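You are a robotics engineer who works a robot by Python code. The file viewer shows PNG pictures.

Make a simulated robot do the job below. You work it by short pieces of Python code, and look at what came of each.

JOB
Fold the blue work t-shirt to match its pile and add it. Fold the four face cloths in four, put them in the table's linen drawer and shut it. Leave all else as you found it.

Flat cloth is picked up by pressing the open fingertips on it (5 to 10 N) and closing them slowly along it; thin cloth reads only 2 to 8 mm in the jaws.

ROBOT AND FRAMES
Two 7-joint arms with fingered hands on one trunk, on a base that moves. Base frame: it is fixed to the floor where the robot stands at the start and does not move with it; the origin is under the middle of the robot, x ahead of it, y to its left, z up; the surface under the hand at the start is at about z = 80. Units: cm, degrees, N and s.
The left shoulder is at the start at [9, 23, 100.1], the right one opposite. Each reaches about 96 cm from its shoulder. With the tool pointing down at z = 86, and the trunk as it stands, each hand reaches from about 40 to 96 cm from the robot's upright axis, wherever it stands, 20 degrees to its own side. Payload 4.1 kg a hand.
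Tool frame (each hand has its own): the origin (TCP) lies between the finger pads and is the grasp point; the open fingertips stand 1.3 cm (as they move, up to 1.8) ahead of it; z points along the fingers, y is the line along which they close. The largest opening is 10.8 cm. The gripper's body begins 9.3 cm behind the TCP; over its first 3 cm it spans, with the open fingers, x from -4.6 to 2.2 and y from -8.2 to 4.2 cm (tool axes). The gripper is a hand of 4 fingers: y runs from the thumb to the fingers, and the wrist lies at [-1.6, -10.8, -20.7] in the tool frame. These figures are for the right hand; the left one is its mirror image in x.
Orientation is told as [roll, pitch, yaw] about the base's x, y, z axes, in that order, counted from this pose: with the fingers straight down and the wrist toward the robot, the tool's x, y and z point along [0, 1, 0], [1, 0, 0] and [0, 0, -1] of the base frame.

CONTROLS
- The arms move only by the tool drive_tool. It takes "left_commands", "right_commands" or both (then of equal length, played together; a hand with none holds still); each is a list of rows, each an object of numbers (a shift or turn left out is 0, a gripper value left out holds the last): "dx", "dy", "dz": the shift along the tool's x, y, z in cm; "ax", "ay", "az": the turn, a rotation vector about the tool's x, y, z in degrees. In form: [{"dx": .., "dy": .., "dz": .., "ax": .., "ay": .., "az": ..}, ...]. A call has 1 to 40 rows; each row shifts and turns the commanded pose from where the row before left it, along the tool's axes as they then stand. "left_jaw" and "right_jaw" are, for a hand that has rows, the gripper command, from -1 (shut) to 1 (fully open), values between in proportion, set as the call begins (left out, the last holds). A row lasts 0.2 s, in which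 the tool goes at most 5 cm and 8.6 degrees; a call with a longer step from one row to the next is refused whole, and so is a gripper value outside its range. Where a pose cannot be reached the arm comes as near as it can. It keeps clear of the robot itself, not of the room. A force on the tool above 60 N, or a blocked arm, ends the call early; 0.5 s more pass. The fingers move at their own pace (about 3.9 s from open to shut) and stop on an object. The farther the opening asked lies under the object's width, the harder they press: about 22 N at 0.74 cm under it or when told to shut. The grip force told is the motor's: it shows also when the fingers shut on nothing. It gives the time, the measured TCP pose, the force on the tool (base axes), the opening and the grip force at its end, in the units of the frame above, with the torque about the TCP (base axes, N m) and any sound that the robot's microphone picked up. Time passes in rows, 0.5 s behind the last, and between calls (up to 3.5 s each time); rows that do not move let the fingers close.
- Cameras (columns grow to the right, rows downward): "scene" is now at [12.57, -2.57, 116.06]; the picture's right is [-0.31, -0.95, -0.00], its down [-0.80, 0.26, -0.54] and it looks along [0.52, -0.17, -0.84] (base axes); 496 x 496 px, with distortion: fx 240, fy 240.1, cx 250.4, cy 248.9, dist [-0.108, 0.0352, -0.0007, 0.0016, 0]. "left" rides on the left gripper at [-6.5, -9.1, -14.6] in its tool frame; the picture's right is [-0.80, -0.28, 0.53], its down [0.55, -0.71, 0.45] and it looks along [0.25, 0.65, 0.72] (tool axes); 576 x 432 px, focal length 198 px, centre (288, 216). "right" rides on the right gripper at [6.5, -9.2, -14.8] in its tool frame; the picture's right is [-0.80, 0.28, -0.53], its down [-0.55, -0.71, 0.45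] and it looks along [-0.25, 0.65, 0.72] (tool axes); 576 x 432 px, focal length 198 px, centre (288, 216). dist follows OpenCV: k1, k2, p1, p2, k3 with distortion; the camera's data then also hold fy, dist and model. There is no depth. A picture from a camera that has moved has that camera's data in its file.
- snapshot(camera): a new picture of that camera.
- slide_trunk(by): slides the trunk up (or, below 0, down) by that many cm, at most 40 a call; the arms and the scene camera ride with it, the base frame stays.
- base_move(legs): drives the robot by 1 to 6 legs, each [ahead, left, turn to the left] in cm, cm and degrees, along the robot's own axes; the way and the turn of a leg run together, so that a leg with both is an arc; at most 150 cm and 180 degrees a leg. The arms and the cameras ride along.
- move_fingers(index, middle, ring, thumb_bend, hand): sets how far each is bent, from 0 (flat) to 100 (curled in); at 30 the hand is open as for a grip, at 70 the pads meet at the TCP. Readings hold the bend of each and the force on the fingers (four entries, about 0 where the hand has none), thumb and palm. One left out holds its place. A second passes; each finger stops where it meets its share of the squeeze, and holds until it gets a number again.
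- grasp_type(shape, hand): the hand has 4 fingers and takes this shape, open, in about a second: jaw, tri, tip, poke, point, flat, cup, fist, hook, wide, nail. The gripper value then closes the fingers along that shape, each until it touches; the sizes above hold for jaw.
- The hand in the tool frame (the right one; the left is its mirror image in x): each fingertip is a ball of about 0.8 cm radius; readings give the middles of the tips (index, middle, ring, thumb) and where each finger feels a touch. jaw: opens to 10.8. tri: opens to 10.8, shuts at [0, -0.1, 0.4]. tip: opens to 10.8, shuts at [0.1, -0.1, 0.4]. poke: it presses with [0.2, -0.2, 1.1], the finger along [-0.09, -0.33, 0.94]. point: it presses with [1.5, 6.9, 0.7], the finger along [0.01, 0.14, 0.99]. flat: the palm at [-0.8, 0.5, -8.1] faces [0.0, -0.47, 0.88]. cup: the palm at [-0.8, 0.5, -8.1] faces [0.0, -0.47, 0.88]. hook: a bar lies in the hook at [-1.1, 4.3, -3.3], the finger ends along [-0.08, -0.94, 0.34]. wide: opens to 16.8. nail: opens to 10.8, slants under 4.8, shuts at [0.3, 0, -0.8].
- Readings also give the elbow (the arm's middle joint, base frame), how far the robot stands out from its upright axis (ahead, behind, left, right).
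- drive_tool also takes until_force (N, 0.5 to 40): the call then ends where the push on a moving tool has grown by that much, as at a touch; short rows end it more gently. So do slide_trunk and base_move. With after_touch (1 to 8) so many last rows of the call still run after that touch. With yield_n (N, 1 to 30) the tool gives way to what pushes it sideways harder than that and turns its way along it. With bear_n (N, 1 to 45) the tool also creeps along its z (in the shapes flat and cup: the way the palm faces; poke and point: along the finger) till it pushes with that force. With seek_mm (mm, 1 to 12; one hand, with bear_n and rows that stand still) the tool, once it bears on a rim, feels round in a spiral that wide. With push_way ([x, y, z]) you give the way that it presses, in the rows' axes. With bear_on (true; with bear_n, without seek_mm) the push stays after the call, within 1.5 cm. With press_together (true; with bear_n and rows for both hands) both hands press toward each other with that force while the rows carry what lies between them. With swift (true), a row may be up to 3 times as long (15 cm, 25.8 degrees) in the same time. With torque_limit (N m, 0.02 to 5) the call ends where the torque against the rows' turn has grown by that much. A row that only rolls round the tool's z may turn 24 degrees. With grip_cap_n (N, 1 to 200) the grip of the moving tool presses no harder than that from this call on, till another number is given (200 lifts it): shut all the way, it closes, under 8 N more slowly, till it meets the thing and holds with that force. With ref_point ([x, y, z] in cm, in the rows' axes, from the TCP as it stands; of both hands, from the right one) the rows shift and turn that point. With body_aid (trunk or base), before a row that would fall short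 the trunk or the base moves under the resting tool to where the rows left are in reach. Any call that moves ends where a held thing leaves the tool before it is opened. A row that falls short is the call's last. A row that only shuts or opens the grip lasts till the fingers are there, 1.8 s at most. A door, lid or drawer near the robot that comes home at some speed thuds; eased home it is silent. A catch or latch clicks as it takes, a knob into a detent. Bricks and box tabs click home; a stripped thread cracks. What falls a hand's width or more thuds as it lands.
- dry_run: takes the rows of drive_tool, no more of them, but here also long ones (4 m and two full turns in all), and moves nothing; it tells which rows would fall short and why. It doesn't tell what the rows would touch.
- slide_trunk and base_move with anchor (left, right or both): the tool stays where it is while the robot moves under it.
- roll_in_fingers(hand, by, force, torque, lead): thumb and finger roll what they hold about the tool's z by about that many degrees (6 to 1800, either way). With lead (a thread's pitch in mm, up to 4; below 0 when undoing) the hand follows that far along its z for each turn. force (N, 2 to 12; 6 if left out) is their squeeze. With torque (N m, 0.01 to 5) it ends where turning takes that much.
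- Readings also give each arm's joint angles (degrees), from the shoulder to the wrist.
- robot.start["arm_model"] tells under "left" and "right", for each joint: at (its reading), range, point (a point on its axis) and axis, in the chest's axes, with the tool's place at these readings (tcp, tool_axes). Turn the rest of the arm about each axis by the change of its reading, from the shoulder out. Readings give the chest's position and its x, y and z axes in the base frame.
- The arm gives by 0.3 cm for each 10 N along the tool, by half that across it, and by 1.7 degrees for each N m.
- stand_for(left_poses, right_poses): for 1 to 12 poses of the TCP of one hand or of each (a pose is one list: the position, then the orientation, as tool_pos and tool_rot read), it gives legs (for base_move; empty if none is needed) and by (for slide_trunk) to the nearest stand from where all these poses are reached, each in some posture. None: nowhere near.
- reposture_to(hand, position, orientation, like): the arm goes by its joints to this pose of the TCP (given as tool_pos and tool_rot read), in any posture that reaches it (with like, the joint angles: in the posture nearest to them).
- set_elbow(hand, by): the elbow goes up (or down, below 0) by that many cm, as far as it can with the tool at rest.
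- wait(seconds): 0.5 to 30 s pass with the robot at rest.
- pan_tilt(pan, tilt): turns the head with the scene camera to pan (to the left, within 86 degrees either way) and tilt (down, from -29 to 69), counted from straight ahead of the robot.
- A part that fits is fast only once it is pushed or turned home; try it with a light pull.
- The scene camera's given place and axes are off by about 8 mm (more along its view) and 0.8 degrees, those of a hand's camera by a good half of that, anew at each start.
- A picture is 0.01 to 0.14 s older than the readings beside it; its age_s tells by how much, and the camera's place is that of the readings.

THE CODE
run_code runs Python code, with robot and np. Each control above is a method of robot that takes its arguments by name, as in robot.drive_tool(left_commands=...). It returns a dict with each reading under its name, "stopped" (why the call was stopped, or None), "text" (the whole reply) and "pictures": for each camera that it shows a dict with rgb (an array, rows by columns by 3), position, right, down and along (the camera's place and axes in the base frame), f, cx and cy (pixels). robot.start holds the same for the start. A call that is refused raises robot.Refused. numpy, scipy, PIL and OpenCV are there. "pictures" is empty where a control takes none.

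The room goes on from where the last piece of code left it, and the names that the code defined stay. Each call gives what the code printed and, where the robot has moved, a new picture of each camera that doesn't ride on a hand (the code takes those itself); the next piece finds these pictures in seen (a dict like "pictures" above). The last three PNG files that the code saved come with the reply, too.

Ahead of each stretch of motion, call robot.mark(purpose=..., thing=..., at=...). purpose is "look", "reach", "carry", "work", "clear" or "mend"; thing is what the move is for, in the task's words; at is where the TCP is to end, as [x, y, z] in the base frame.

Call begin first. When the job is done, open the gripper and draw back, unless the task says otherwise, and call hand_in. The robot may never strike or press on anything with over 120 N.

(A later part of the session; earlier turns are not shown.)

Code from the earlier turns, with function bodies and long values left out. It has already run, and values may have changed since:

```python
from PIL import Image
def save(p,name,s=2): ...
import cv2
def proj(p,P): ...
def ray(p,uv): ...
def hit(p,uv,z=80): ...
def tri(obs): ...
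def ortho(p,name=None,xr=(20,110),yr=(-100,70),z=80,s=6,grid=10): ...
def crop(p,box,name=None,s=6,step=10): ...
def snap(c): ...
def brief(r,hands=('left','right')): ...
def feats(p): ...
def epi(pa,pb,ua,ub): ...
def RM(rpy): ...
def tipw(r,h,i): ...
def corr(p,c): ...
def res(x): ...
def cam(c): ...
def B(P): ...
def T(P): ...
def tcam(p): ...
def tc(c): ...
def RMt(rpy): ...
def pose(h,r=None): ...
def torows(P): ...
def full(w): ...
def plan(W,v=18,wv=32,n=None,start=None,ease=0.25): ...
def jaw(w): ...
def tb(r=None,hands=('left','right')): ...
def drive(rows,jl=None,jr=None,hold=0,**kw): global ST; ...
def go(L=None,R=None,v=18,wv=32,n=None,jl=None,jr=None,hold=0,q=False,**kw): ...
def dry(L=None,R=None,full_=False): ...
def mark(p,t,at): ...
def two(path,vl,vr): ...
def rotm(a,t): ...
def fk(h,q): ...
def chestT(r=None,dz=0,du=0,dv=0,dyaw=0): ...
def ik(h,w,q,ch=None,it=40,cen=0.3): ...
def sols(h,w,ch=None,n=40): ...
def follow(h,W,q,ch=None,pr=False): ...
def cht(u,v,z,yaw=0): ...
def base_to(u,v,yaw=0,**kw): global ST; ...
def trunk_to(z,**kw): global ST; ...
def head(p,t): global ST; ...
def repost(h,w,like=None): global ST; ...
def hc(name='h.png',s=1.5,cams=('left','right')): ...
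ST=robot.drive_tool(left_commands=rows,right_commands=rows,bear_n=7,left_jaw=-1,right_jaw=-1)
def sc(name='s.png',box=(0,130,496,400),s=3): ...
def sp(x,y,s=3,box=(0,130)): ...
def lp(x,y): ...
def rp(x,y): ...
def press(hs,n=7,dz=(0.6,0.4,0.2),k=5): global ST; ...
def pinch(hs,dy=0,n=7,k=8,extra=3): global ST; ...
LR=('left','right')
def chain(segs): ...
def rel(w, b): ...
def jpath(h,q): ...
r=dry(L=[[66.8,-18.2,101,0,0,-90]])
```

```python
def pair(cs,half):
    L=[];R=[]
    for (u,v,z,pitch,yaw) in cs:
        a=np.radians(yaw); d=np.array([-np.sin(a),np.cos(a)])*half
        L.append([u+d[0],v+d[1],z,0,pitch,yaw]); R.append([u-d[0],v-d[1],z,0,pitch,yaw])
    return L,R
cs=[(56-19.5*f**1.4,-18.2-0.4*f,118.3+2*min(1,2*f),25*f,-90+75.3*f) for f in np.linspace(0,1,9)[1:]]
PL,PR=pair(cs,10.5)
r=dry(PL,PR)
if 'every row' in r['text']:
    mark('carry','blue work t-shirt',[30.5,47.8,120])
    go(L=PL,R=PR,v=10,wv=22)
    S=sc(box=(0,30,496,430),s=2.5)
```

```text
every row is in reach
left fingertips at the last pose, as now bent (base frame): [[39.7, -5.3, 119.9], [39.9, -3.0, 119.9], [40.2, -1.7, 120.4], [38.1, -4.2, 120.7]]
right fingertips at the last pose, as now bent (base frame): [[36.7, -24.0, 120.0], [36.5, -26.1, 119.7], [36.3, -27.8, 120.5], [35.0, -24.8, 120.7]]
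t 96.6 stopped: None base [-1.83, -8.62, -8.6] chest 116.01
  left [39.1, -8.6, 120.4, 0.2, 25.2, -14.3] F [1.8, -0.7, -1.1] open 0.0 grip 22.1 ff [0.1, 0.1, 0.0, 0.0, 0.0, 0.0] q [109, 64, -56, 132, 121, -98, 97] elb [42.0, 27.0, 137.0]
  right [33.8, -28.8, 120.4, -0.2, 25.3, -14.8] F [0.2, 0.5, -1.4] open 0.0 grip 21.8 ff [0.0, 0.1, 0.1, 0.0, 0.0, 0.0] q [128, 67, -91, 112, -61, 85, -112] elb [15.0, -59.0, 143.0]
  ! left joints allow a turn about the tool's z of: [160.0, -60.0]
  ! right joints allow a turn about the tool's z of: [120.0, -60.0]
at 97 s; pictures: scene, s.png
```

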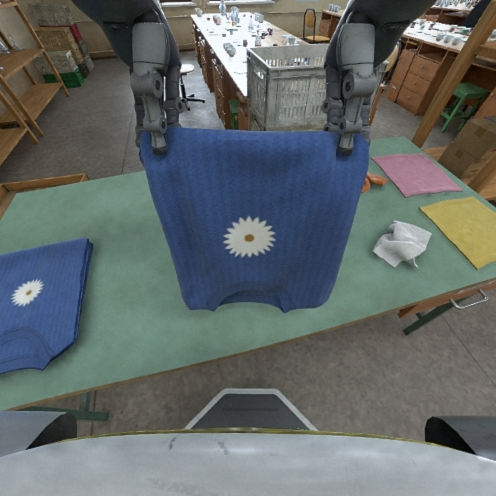

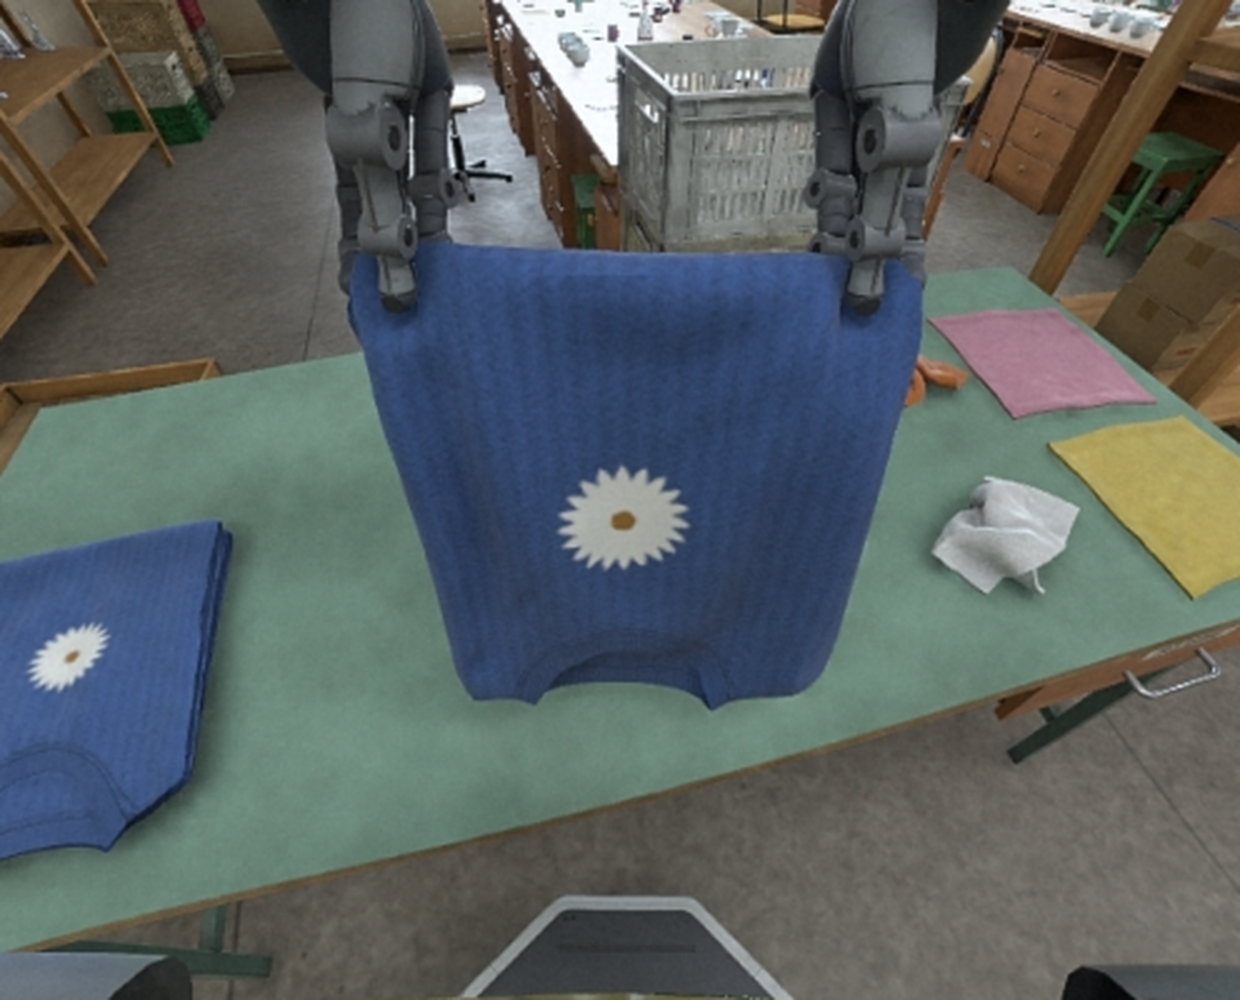

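```python
mark('look','way to the pile',pose('left'))
head(75,50); Sx=tc('scene'); save(Sx,'s.png')
ortho(Sx,'o.png',xr=(-70,70),yr=(-20,160),s=4,z=0,grid=10)
```

```text
at 99 s; pictures: scene, s.png, o.png
```

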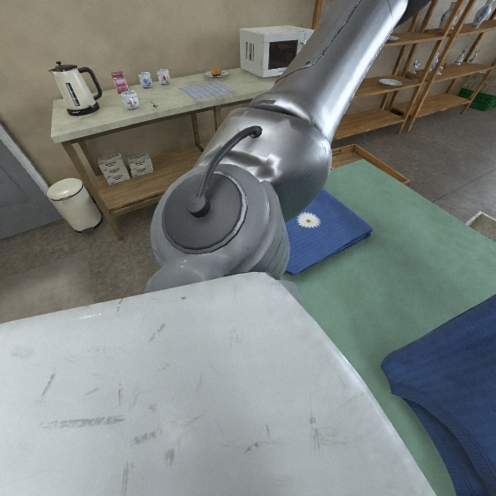

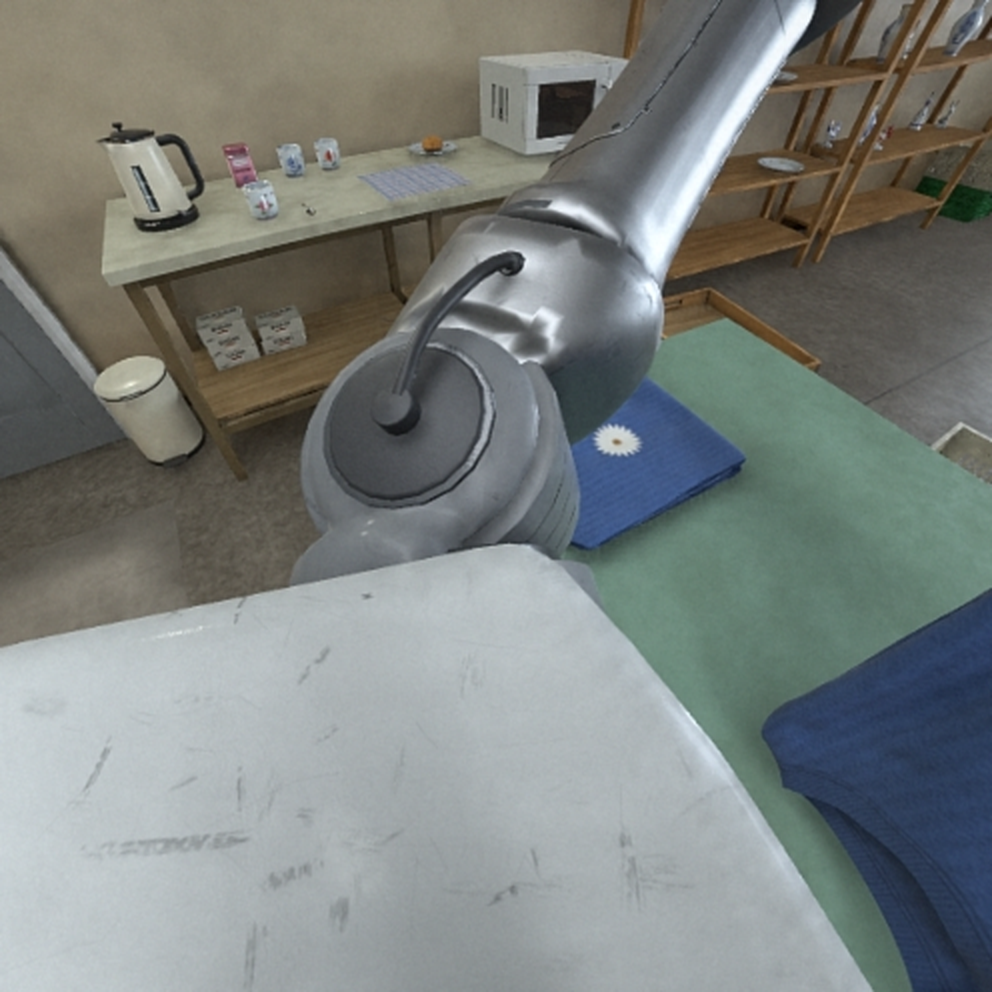

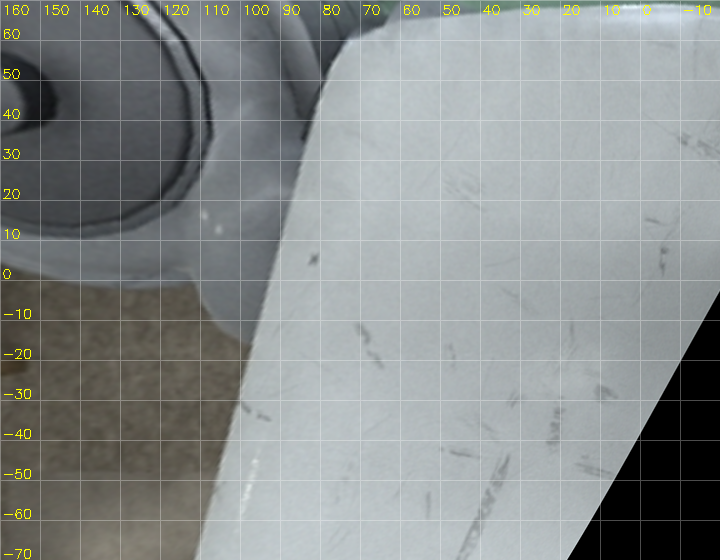

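```python
mark('carry','blue work t-shirt',[30.5,47.8,120])
head(0,52)
base_to(-10,37.2,0); tb()
ps=hc(); S=sc(box=(0,30,496,430),s=2.5)
```

```text
leg [-13.1  44.4  14.7] base(table) [-9.6 37.6] 0.0 None
t 104.5 stopped: None base [-13.59, 36.39, 6.1] chest 116.01
  left [30.7, 48.0, 120.4, 0.2, 25.2, 0.7] F [2.7, -0.8, -1.1] open 0.0 grip 21.9 ff [0.1, 0.1, 0.0, 0.0, 0.0, 0.0] q [109, 65, -56, 132, 121, -98, 97] elb [25.0, 83.0, 137.0]
  right [30.9, 27.1, 120.4, -0.2, 25.3, 0.3] F [-0.2, -2.0, -1.2] open 0.0 grip 22.3 ff [0.0, 0.1, 0.0, 0.0, 0.0, 0.0] q [128, 67, -91, 112, -61, 85, -112] elb [21.0, -7.0, 143.0]
at 106 s; pictures: scene, h.png, s.png
```

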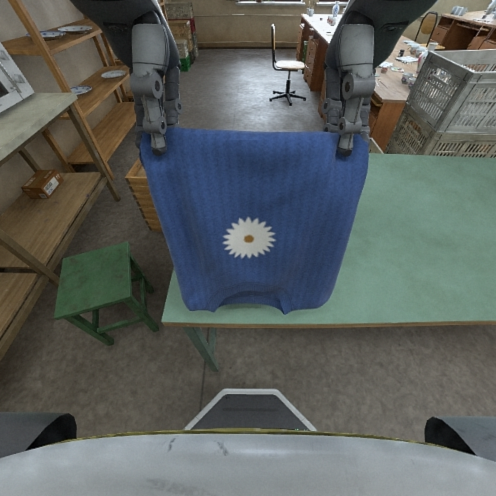

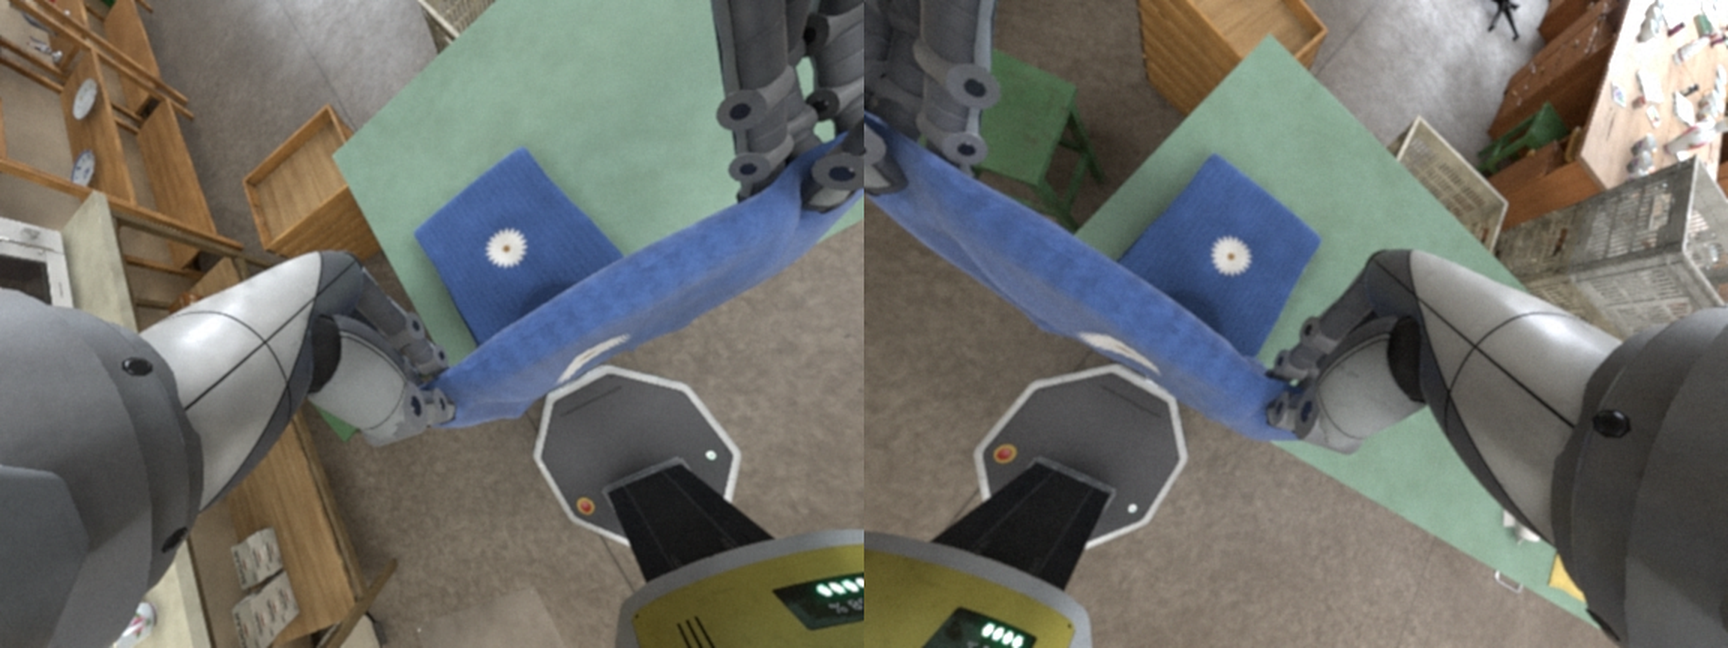

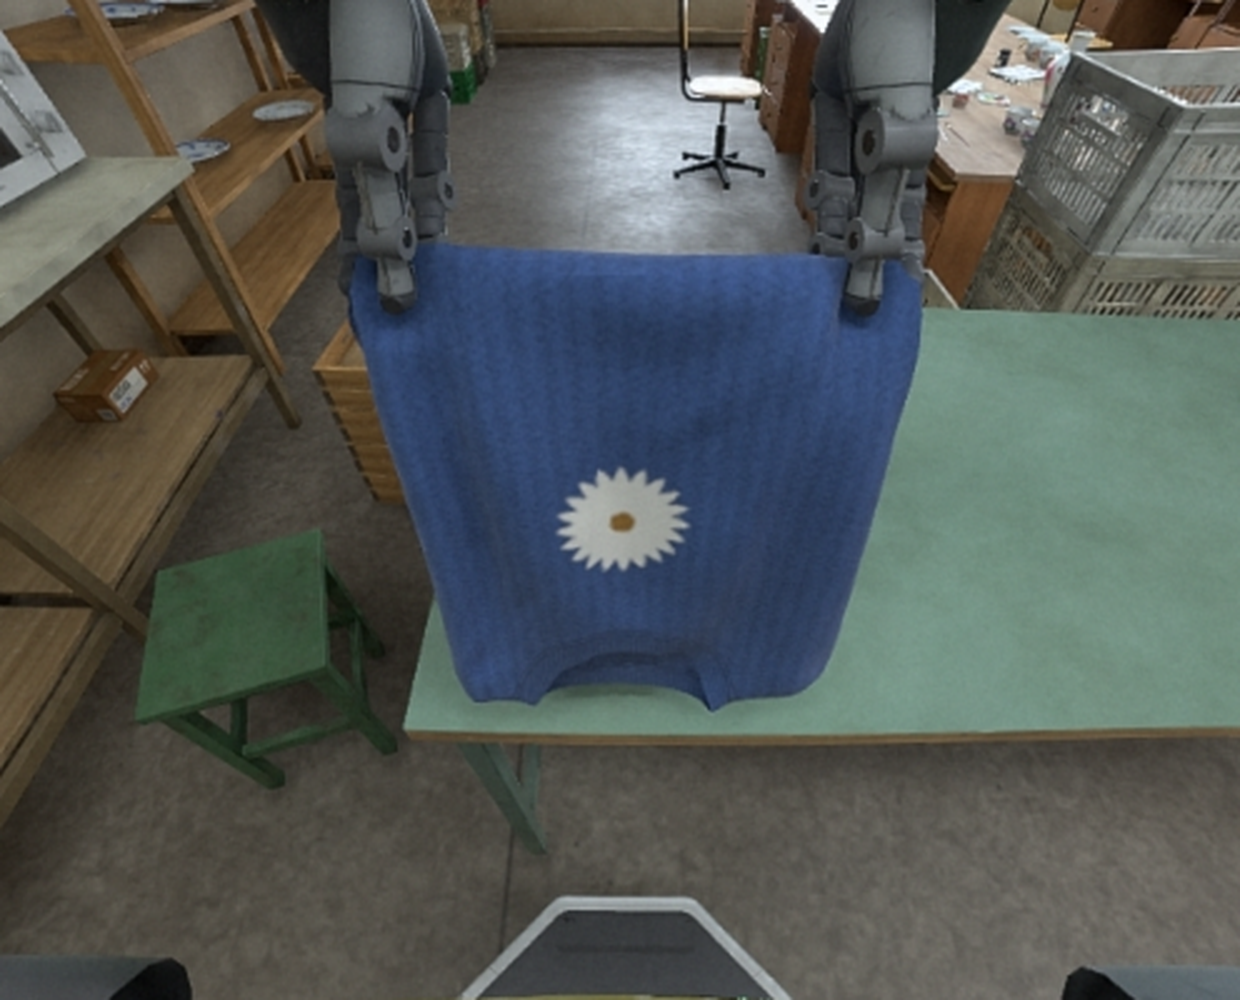

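```python
for nm,a,b in (('FL',(414,233),(1215,153)),('FR',(524,147),(1321,239)),('daisy',(506,248),(1231,256))):
    print(nm,tri([(ps[0],lp(*a)),(ps[1],rp(*b))]))
print('collar tips on u=28..30',[hit(S,[sp(535,705,2.5,(0,30)),sp(713,710,2.5,(0,30)),sp(475,698,2.5,(0,30)),sp(805,690,2.5,(0,30))],z) for z in (85,86,87)])
a=ortho(ps[0],'o1.png',xr=(25,75),yr=(15,60),s=12,z=82.6,grid=5); b=ortho(ps[1],'o2.png',xr=(25,75),yr=(15,60),s=12,z=82.6,grid=5)
VC=37.3
cs=[(30,VC,116.5,25,0),(31,VC,113.5,25,0),(36.5,VC,111,25,0),(46,VC,104,25,0),(55.5,VC,95,27,0),(61.5,VC,88.5,28,0),(63.8,VC,85.3,28,0)]
PL,PR=pair(cs+[(66,VC,87,26,0),(66,VC,90,20,0)],10.5); r=dry(PL,PR)
```

```text
FL (array([65.23, 50.38, 81.9 ]), [array([-0.1, -0.2]), array([-0.1,  0.1])])
FR (array([63.07, 24.19, 85.44]), [array([-0.2, -0.3]), array([-0.2,  0.2])])
daisy (array([49.73, 36.56, 82.62]), [array([0.1, 0.2]), array([ 0.1, -0.2])])
collar tips on u=28..30 [array([[24.87, 45.58, 85.  ],
       [24.55, 30.05, 85.  ],
       [25.41, 50.98, 85.  ],
       [26.41, 21.67, 85.  ]]), array([[24.45, 45.41, 86.  ],
       [24.13, 30.2 , 86.  ],
       [24.98, 50.7 , 86.  ],
       [25.95, 21.98, 86.  ]]), array([[24.02, 45.25, 87.  ],
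       [23.72, 30.35, 87.  ],
       [24.55, 50.43, 87.  ],
       [25.5 , 22.3 , 87.  ]])]
every row is in reach
left fingertips at the last pose, as now bent (base frame): [[60.7, 53.6, 89.6], [60.4, 56.0, 89.5], [60.2, 57.4, 90.0], [58.8, 54.4, 90.2]]
right fingertips at the last pose, as now bent (base frame): [[62.6, 34.7, 89.7], [63.0, 32.6, 89.4], [62.9, 31.0, 90.2], [61.2, 33.5, 90.2]]
at 106 s; pictures: scene, o1.png, o2.png
```

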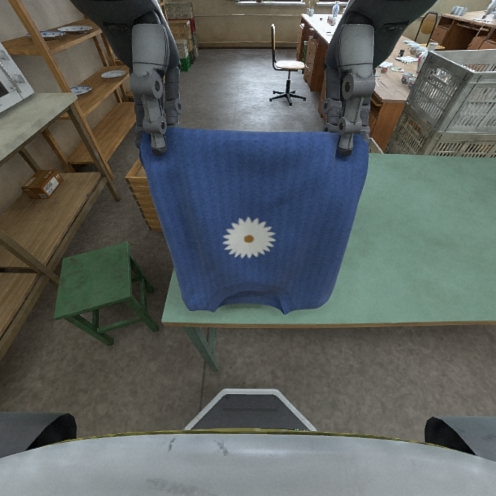

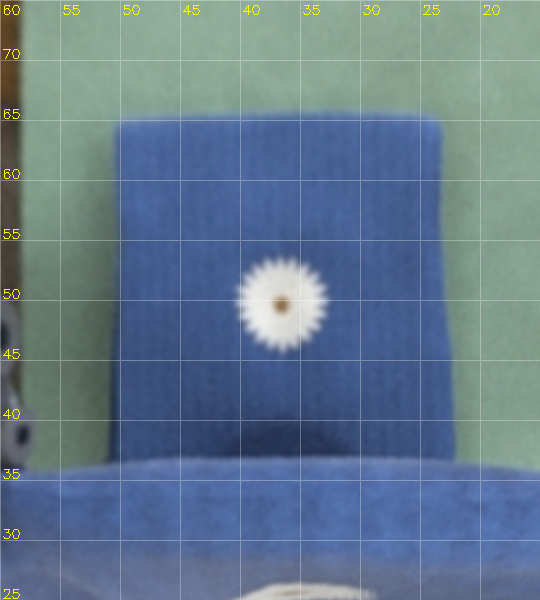

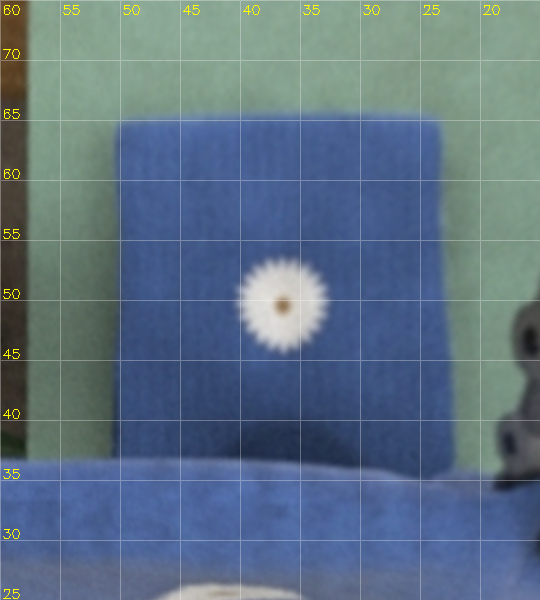

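```python
VC=36.8
cs=[(31,VC,116.5,25,0),(31.8,VC,113.3,25,0),(37.5,VC,111,25,0),(47,VC,104,25,0),(56,VC,95,27,0),(61.3,VC,88.5,28,0),(63.0,VC,85.3,28,0)]
PL,PR=pair(cs,10.5)
mark('carry','blue work t-shirt',PL[-1])
go(L=PL,R=PR,v=9)
ps=hc(); S=sc(box=(100,130,400,350),s=4); ortho(S,'o.png',xr=(20,75),yr=(15,60),s=12,z=83.6,grid=5)
```

```text
t 111.9 stopped: None base [-13.59, 36.38, 6.1] chest 116.08
  left [63.0, 47.3, 85.5, -0.1, 28.0, 0.0] F [1.3, -0.4, 5.2] open 0.0 grip 22.1 ff [0.1, 0.0, 0.0, 0.0, 0.1, 0.1] q [79, 34, -79, 74, 79, -75, 57] elb [36.0, 71.0, 114.0]
  right [63.0, 26.3, 85.5, 0.2, 28.1, -0.0] F [-2.9, -0.2, 4.7] open 0.0 grip 22.2 ff [0.0, 0.0, 0.1, 0.0, 0.1, 0.1] q [88, 34, -100, 50, -74, 64, -149] elb [37.0, 6.0, 119.0]
  ! left joints allow a turn about the tool's z of: [70.0, -40.0]
  ! right joints allow a turn about the tool's z of: [60.0, -10.0]
at 115 s; pictures: scene, h.png, s.png, o.png
```

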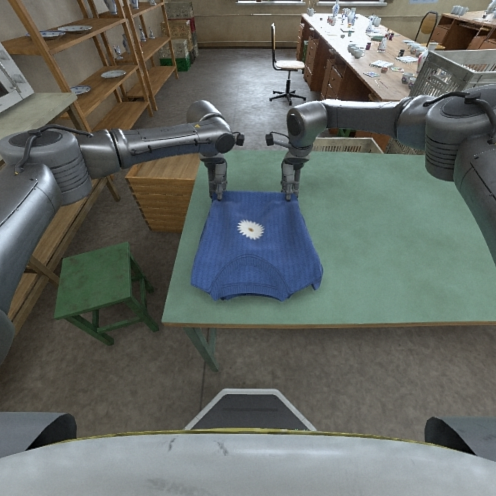

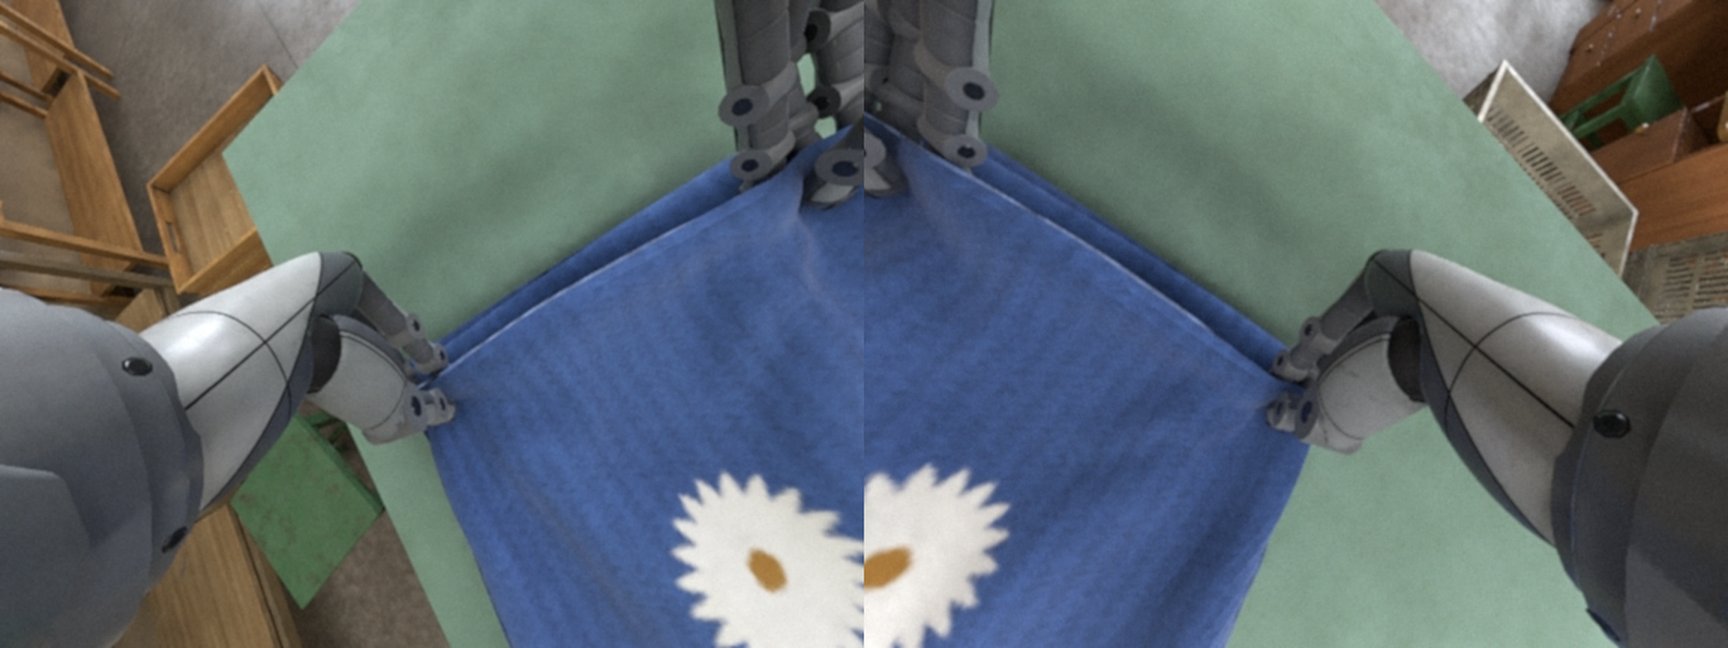

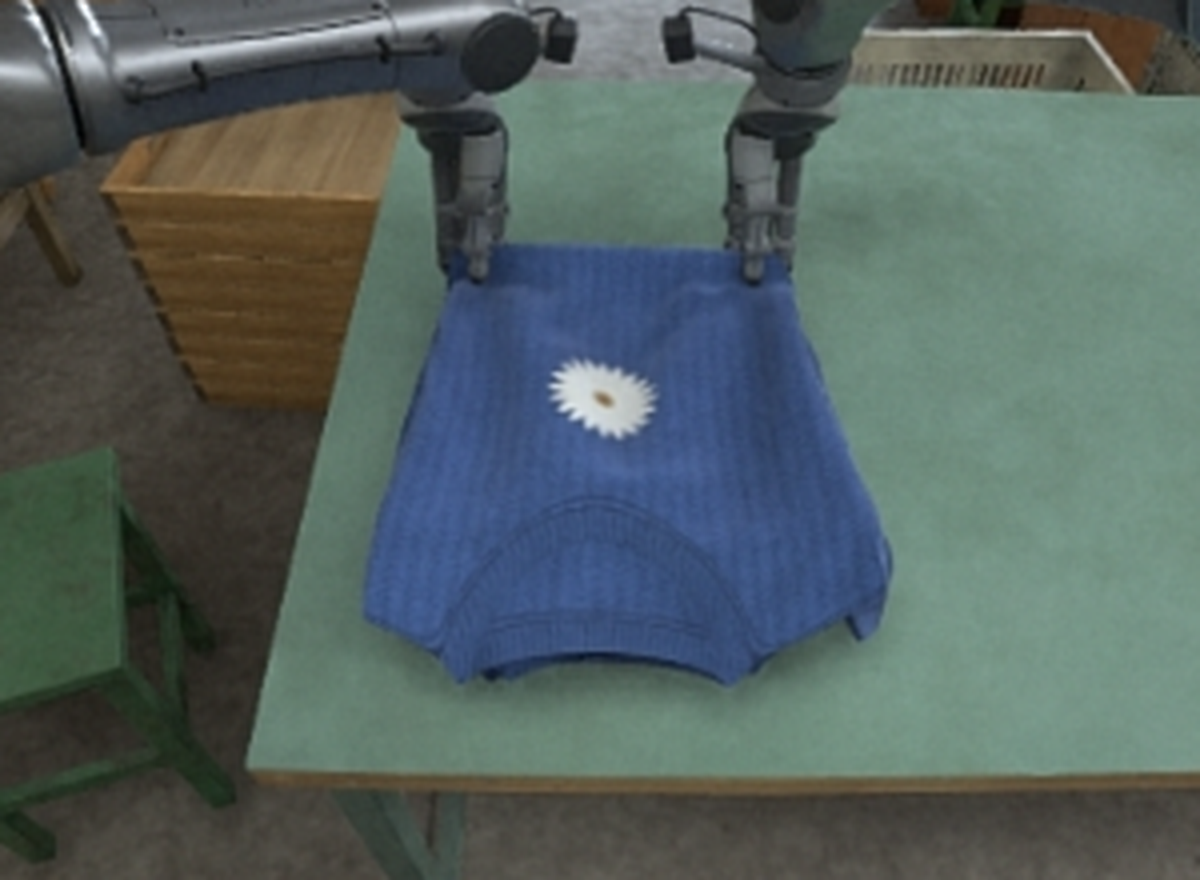

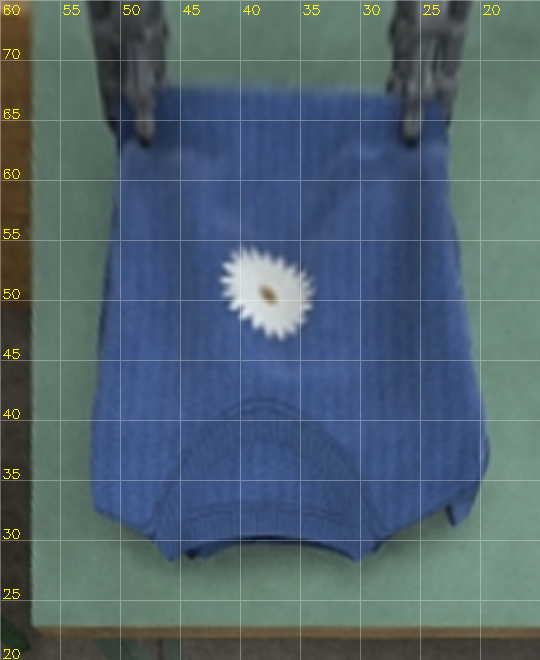

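```python
print('daisy',tri([(ps[0],lp(767,570)),(ps[1],rp(884,568)),(S,sp(603,398,4,(100,130)))]))
S=tc('scene'); crop(S,(180,180,340,310),'c1.png',s=8)
```

```text
daisy (array([48.47, 37.64, 85.83]), [array([ 0.8, -1.3]), array([-4.2, -0.3]), array([0.3, 0.2])])
at 117 s; pictures: c1.png
```

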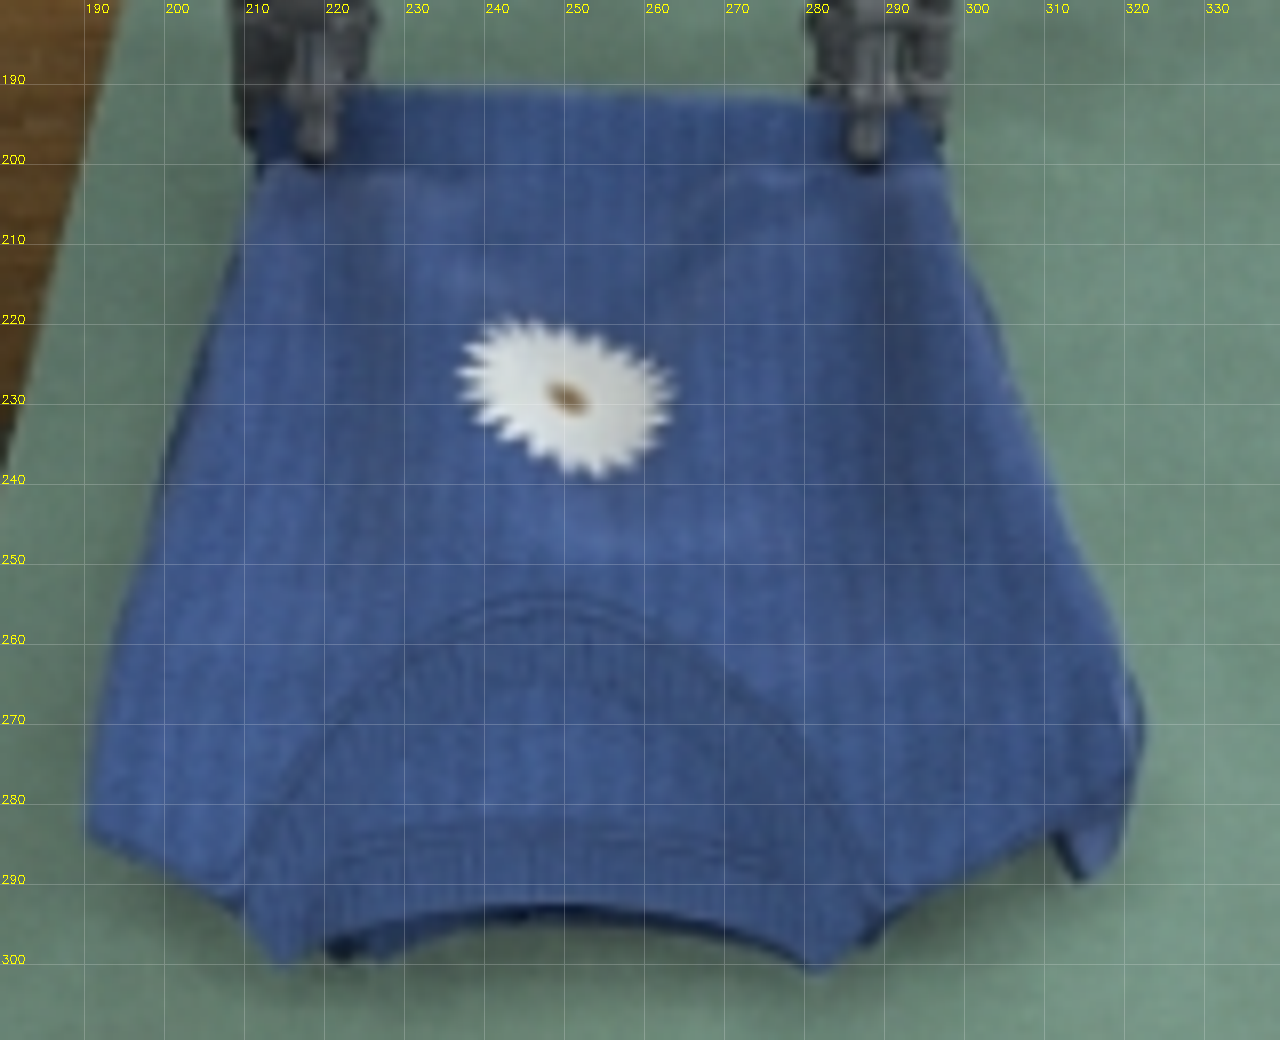

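```python
cs=[(63.9,VC,86.1,28,0),(65.6,VC,87.3,26,0),(65.8,VC,90,22,0),(60,VC,96,15,0)]
PL,PR=pair(cs,10.4); PL[-1][1]+=3; PR[-1][1]-=3
mark('clear','blue work t-shirt',PL[-1])
drive(chain([({'left':PL[:2],'right':PR[:2]},dict(n=6)),({'left':PL[2:],'right':PR[2:]},dict(v=12))]),jl=4.5,jr=4.5); tb()
ps=hc(); S=tc('scene'); crop(S,(180,180,340,310),'c1.png',s=8); ortho(S,'o.png',xr=(20,75),yr=(15,60),s=12,z=84,grid=5)
```

```text
t 120.4 stopped: None base [-13.59, 36.38, 6.1] chest 116.28
  left [60.0, 50.2, 95.8, 0.2, 14.9, 0.1] F [1.5, -0.5, -0.7] open 4.61 grip 0.0 ff [0.1, 0.0, 0.0, 0.0, 0.0, 0.0] q [82, 49, -76, 101, 70, -77, 71] elb [33.0, 79.0, 120.0]
  right [60.0, 23.5, 95.8, -0.1, 14.9, -0.2] F [1.0, -0.0, 2.2] open 4.5 grip 0.2 ff [0.0, 0.1, 0.1, 0.0, 0.0, 0.0] q [100, 50, -102, 78, -85, 58, -131] elb [33.0, -1.0, 129.0]
  ! left joints allow a turn about the tool's z of: [120.0, -110.0]
  ! right joints allow a turn about the tool's z of: [110.0, -30.0]
at 120 s; pictures: scene, h.png, c1.png, o.png
```

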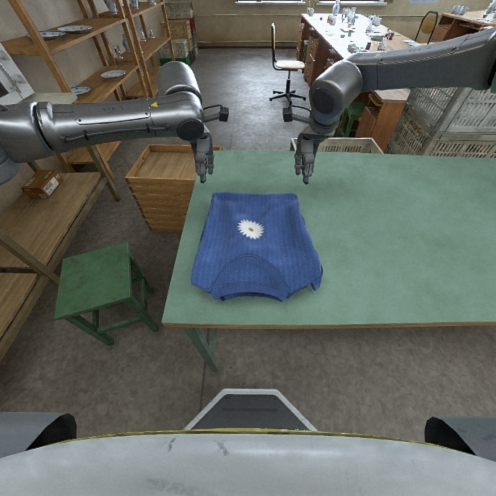

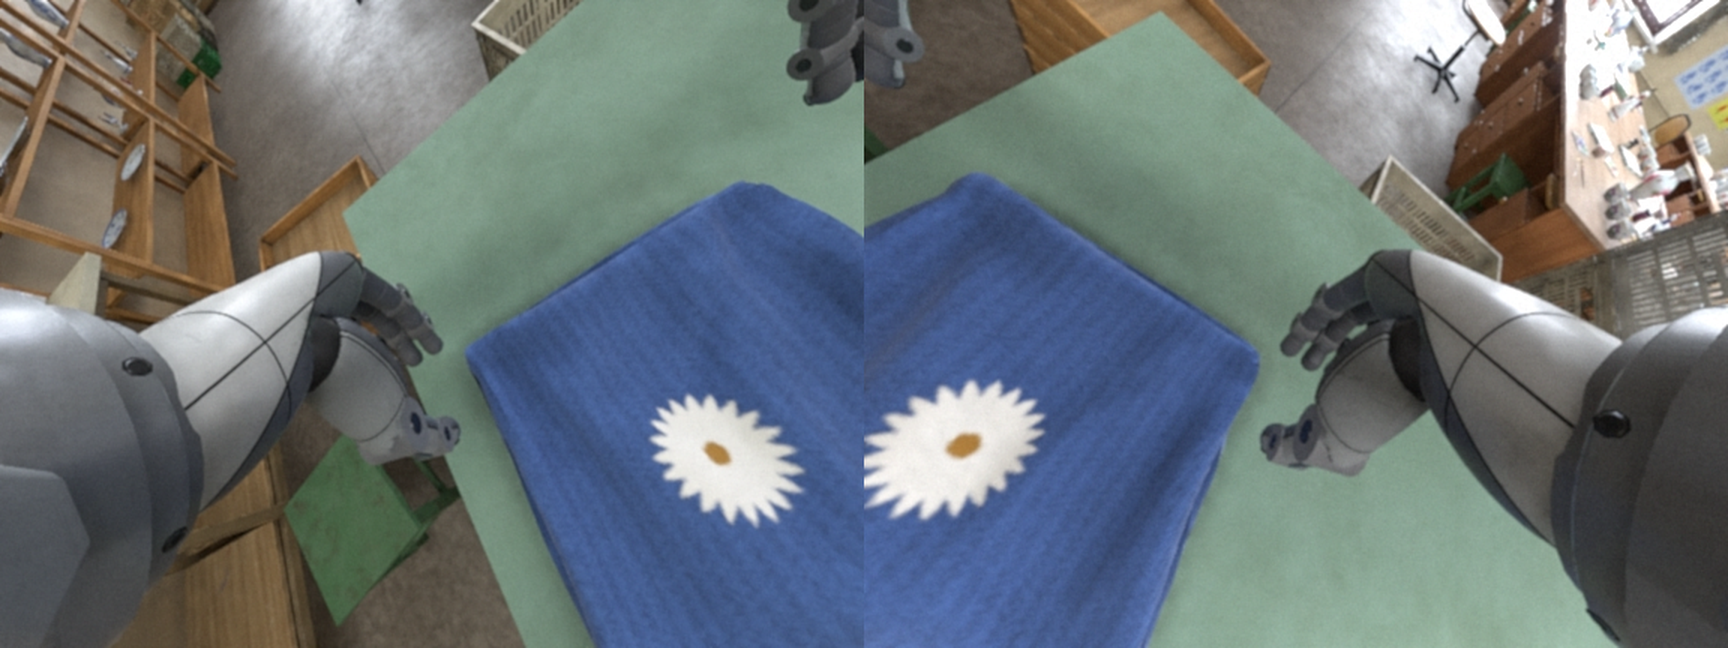

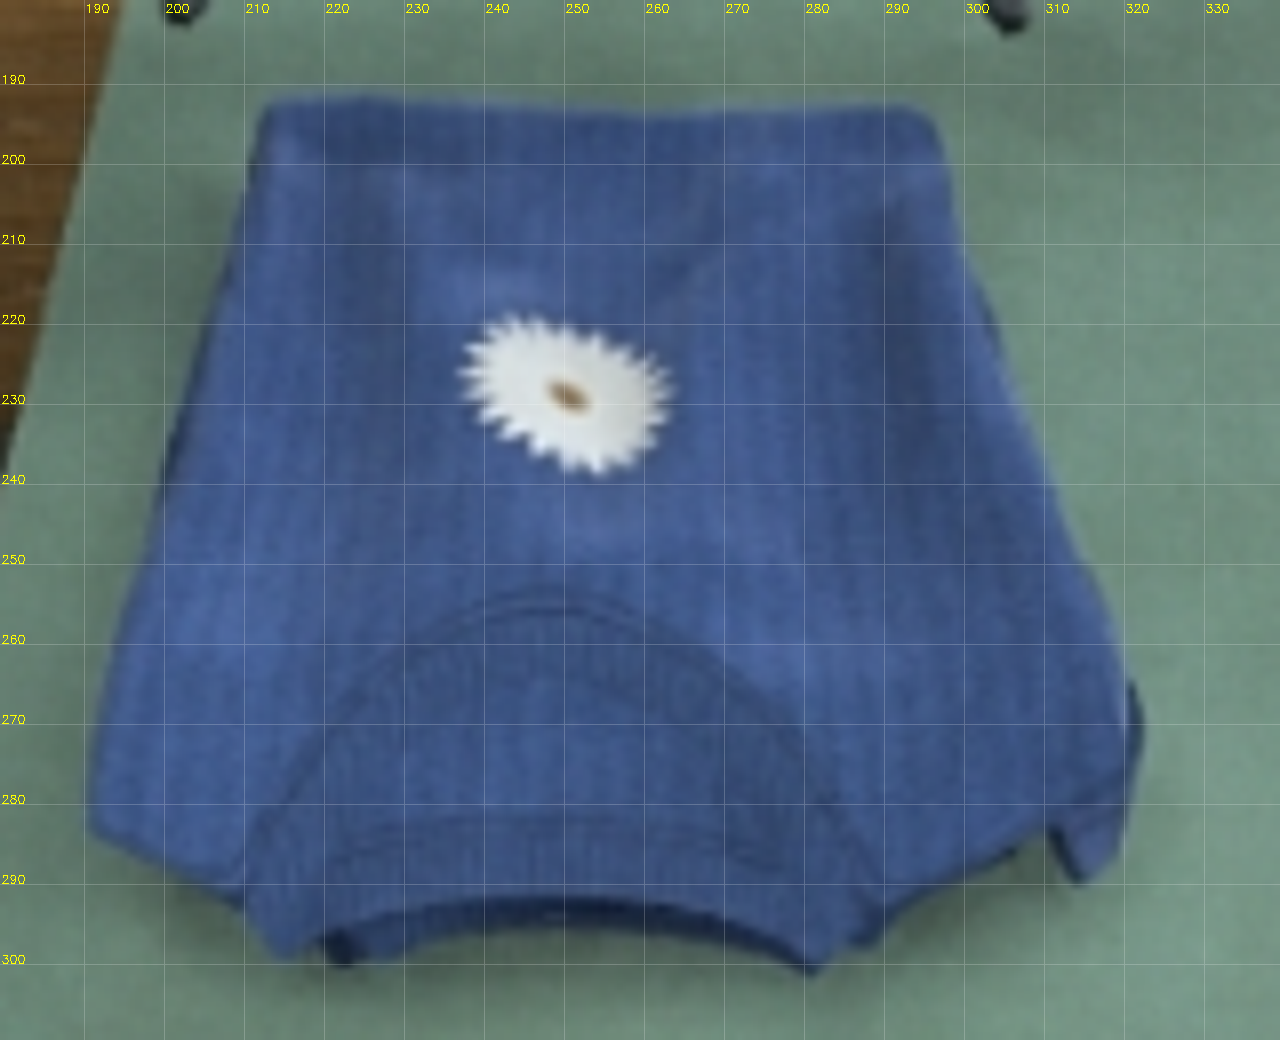

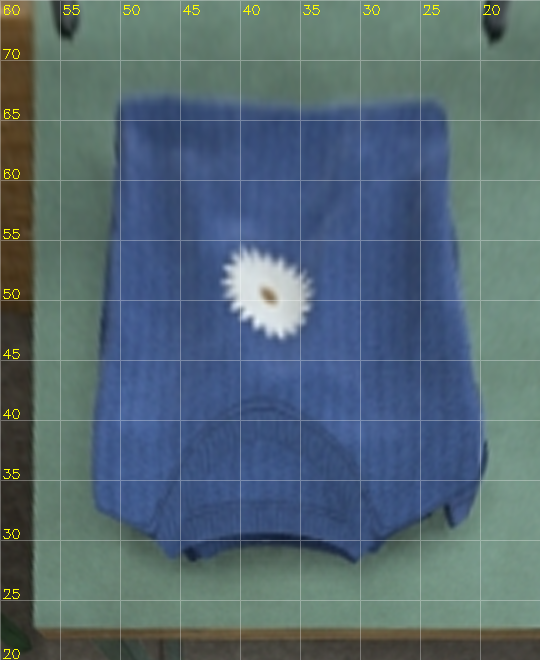

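```python
from scipy.ndimage import gaussian_filter as gf
import matplotlib; matplotlib.use('Agg'); import matplotlib.pyplot as plt
def sweep(pics,xr,yr,zs,s=6,hp=5,win=9):
    vol=[]
    for z in zs:
        ims=[];ms=[]
        for p in pics:
            o=ortho(p,None,xr,yr,z,s,grid=0).astype(np.float32); g=o.mean(2); ms.append(cv2.erode((g>0).astype(np.uint8),np.ones((9,9)))>0)
            g=np.log(g+10); g=gf(g,0.7)-gf(g,hp); ims.append(g/np.sqrt(gf(g*g,win)+1e-6))
        c=0;n=0
        for i in range(len(pics)):
            for j in range(i):
                m=(ms[i]&ms[j]).astype(float); c=c+gf(ims[i]*ims[j],win)*m; n=n+m
        vol.append(c/np.maximum(n,1))
    vol=np.array(vol); return np.array(zs)[vol.argmax(0)],vol.max(0)
try:
    Z,C=sweep(ps,(28,70),(17,56),np.arange(80,89,0.2))
    fig,ax=plt.subplots(1,2,figsize=(14,7)); im=ax[0].imshow(np.where(C>0.2,Z,np.nan),extent=(56,17,28,70),cmap='turbo'); plt.colorbar(im); ax[1].imshow(C,extent=(56,17,28,70)); plt.savefig('z.png',dpi=90)
except Exception as e: print(e)
print('daisy',tri([(ps[0],lp(717,453)),(ps[1],rp(963,445)),(S,(250.4,229))]))
```

```text
Traceback (most recent call last):
  File "code44", line 3, in <module>
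    import matplotlib; matplotlib.use('Agg'); import matplotlib.pyplot as plt
    ^^^^^^^^^^^^^^^^^
ModuleNotFoundError: No module named 'matplotlib'
at 120 s; pictures: none, as the robot has not moved
```

```python
from scipy.ndimage import gaussian_filter as gf
def sweep(pics,xr,yr,zs,s=6,hp=5,win=9):
    vol=[]
    for z in zs:
        ims=[];ms=[]
        for p in pics:
            o=ortho(p,None,xr,yr,z,s,grid=0).astype(np.float32); g=o.mean(2); ms.append(cv2.erode((g>0).astype(np.uint8),np.ones((9,9)))>0)
            g=np.log(g+10); g=gf(g,0.7)-gf(g,hp); ims.append(g/np.sqrt(gf(g*g,win)+1e-6))
        c=0;n=0
        for i in range(len(pics)):
            for j in range(i):
                m=(ms[i]&ms[j]).astype(float); c=c+gf(ims[i]*ims[j],win)*m; n=n+m
        vol.append(c/np.maximum(n,1))
    vol=np.array(vol); return np.array(zs)[vol.argmax(0)],vol.max(0)
def showz(Z,C,lo,hi,name='z.png',k=4,th=0.2):
    a=cv2.applyColorMap(np.uint8(np.clip((Z-lo)/(hi-lo),0,1)*255),cv2.COLORMAP_TURBO)[...,::-1].copy(); a[C<th]=0
    a=cv2.resize(a,None,fx=k,fy=k,interpolation=cv2.INTER_NEAREST)
    for i in range(9,Z.shape[0],18):
        for j in range(9,Z.shape[1],18):
            if C[i,j]>th: cv2.putText(a,'%.1f'%(Z[i,j]-80),(j*k-12,i*k+4),0,0.45,(0,0,0),1)
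    Image.fromarray(a).save(name)
Z,C=sweep(ps,(28,70),(17,56),np.arange(80,89,0.2)); showz(Z,C,80,89)
print('daisy',tri([(ps[0],lp(717,453)),(ps[1],rp(963,445)),(S,(250.4,229))]))
```

```text
daisy (array([48.75, 37.65, 85.78]), [array([ 0.2, -0.4]), array([-0.9, -0.2]), array([0.1, 0.1])])
at 120 s; pictures: z.png
```

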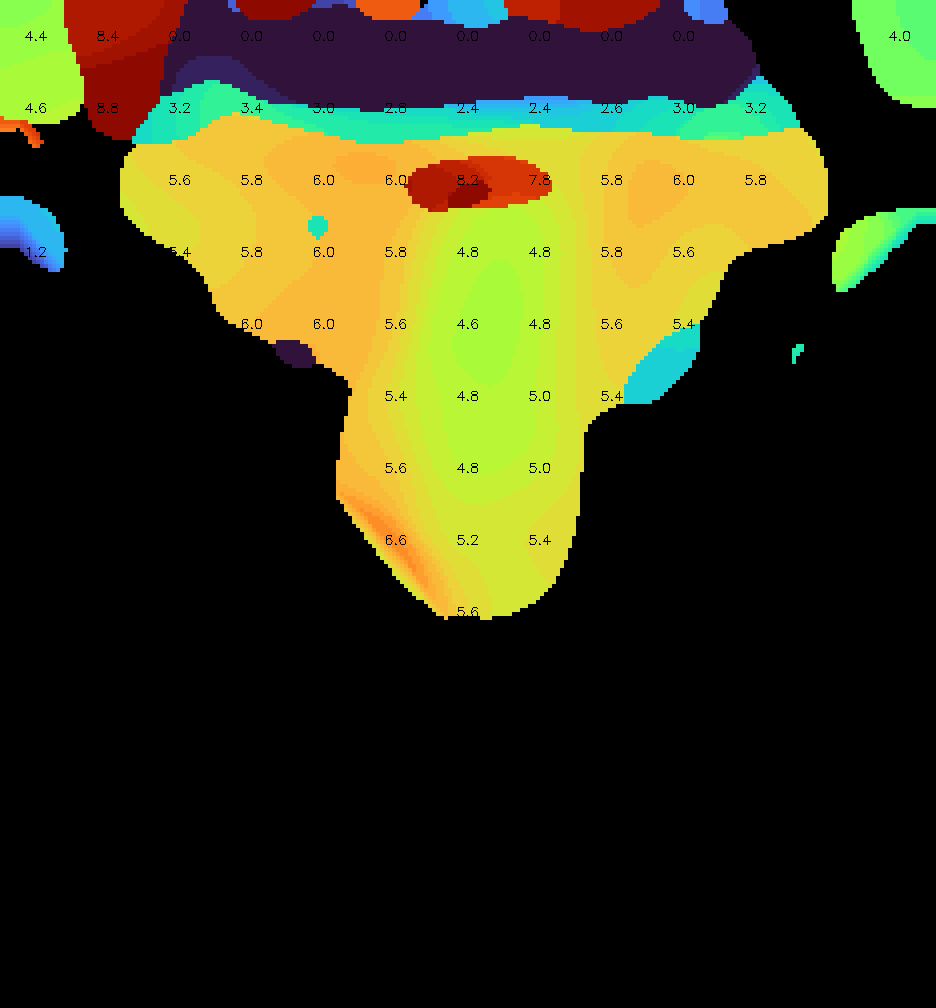

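```python
mark('reach','blue work t-shirt',[38,15.5,83.3])
trunk_to(124)
PL=[[45,55.5,97,0,5,0],[38,56,89,0,0,7],[38,56,83.4,0,0,7]]; PR=[[45,17,97,0,5,0],[38,15.5,89,0,0,-7],[38,15.5,83.4,0,0,-7]]
r=dry(PL+[[38,52,83.4,0,0,7]],PR+[[38,21.5,83.4,0,0,-7]])
if 'every row' in r['text']:
    go(L=PL,R=PR,jl=7,jr=7,v=16)
    ps=hc(); S=tc('scene'); crop(S,(160,180,340,330),'c1.png',s=7)
    for h in LR: print([np.round(T(tipw(ST,h,i)),1).tolist() for i in range(4)])
```

```text
every row is in reach
left fingertips at the last pose, as now bent (base frame): [[35.3, 55.7, 83.1], [35.0, 57.5, 83.1], [34.5, 59.1, 83.5], [29.1, 55.4, 83.2]]
right fingertips at the last pose, as now bent (base frame): [[38.5, 26.1, 83.0], [38.5, 24.2, 82.9], [38.6, 22.4, 83.4], [32.4, 25.0, 83.1]]
t 124.7 stopped: None base [-13.59, 36.38, 6.1] chest 123.74
  left [38.0, 56.0, 83.5, -0.1, 0.0, 6.8] F [-0.3, 0.3, -0.7] open 7.0 grip 0.1 ff [0.0, 0.1, 0.1, 0.0, 0.1, 0.0] q [50, 58, -94, 136, 9, -84, 109] elb [22.0, 89.0, 112.0]
  right [38.0, 15.4, 83.4, 0.1, -0.2, -6.7] F [0.9, 0.8, 0.9] open 7.15 grip 0.2 ff [0.0, 0.0, 0.0, 0.0, 0.0, 0.0] q [81, 59, -110, 129, -153, 69, -63] elb [30.0, -10.0, 127.0]
  ! left joints allow a turn about the tool's z of: [360.0, -60.0]
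  ! right joints allow a turn about the tool's z of: [300.0, -120.0]
[[42.2, 55.7, 83.1], [42.1, 57.5, 83.1], [42.0, 59.2, 83.5], [33.6, 56.0, 83.1]]
[[42.4, 15.7, 83.0], [42.1, 13.8, 83.0], [41.9, 12.1, 83.4], [33.7, 15.4, 83.1]]
at 125 s; pictures: scene, h.png, c1.png
```

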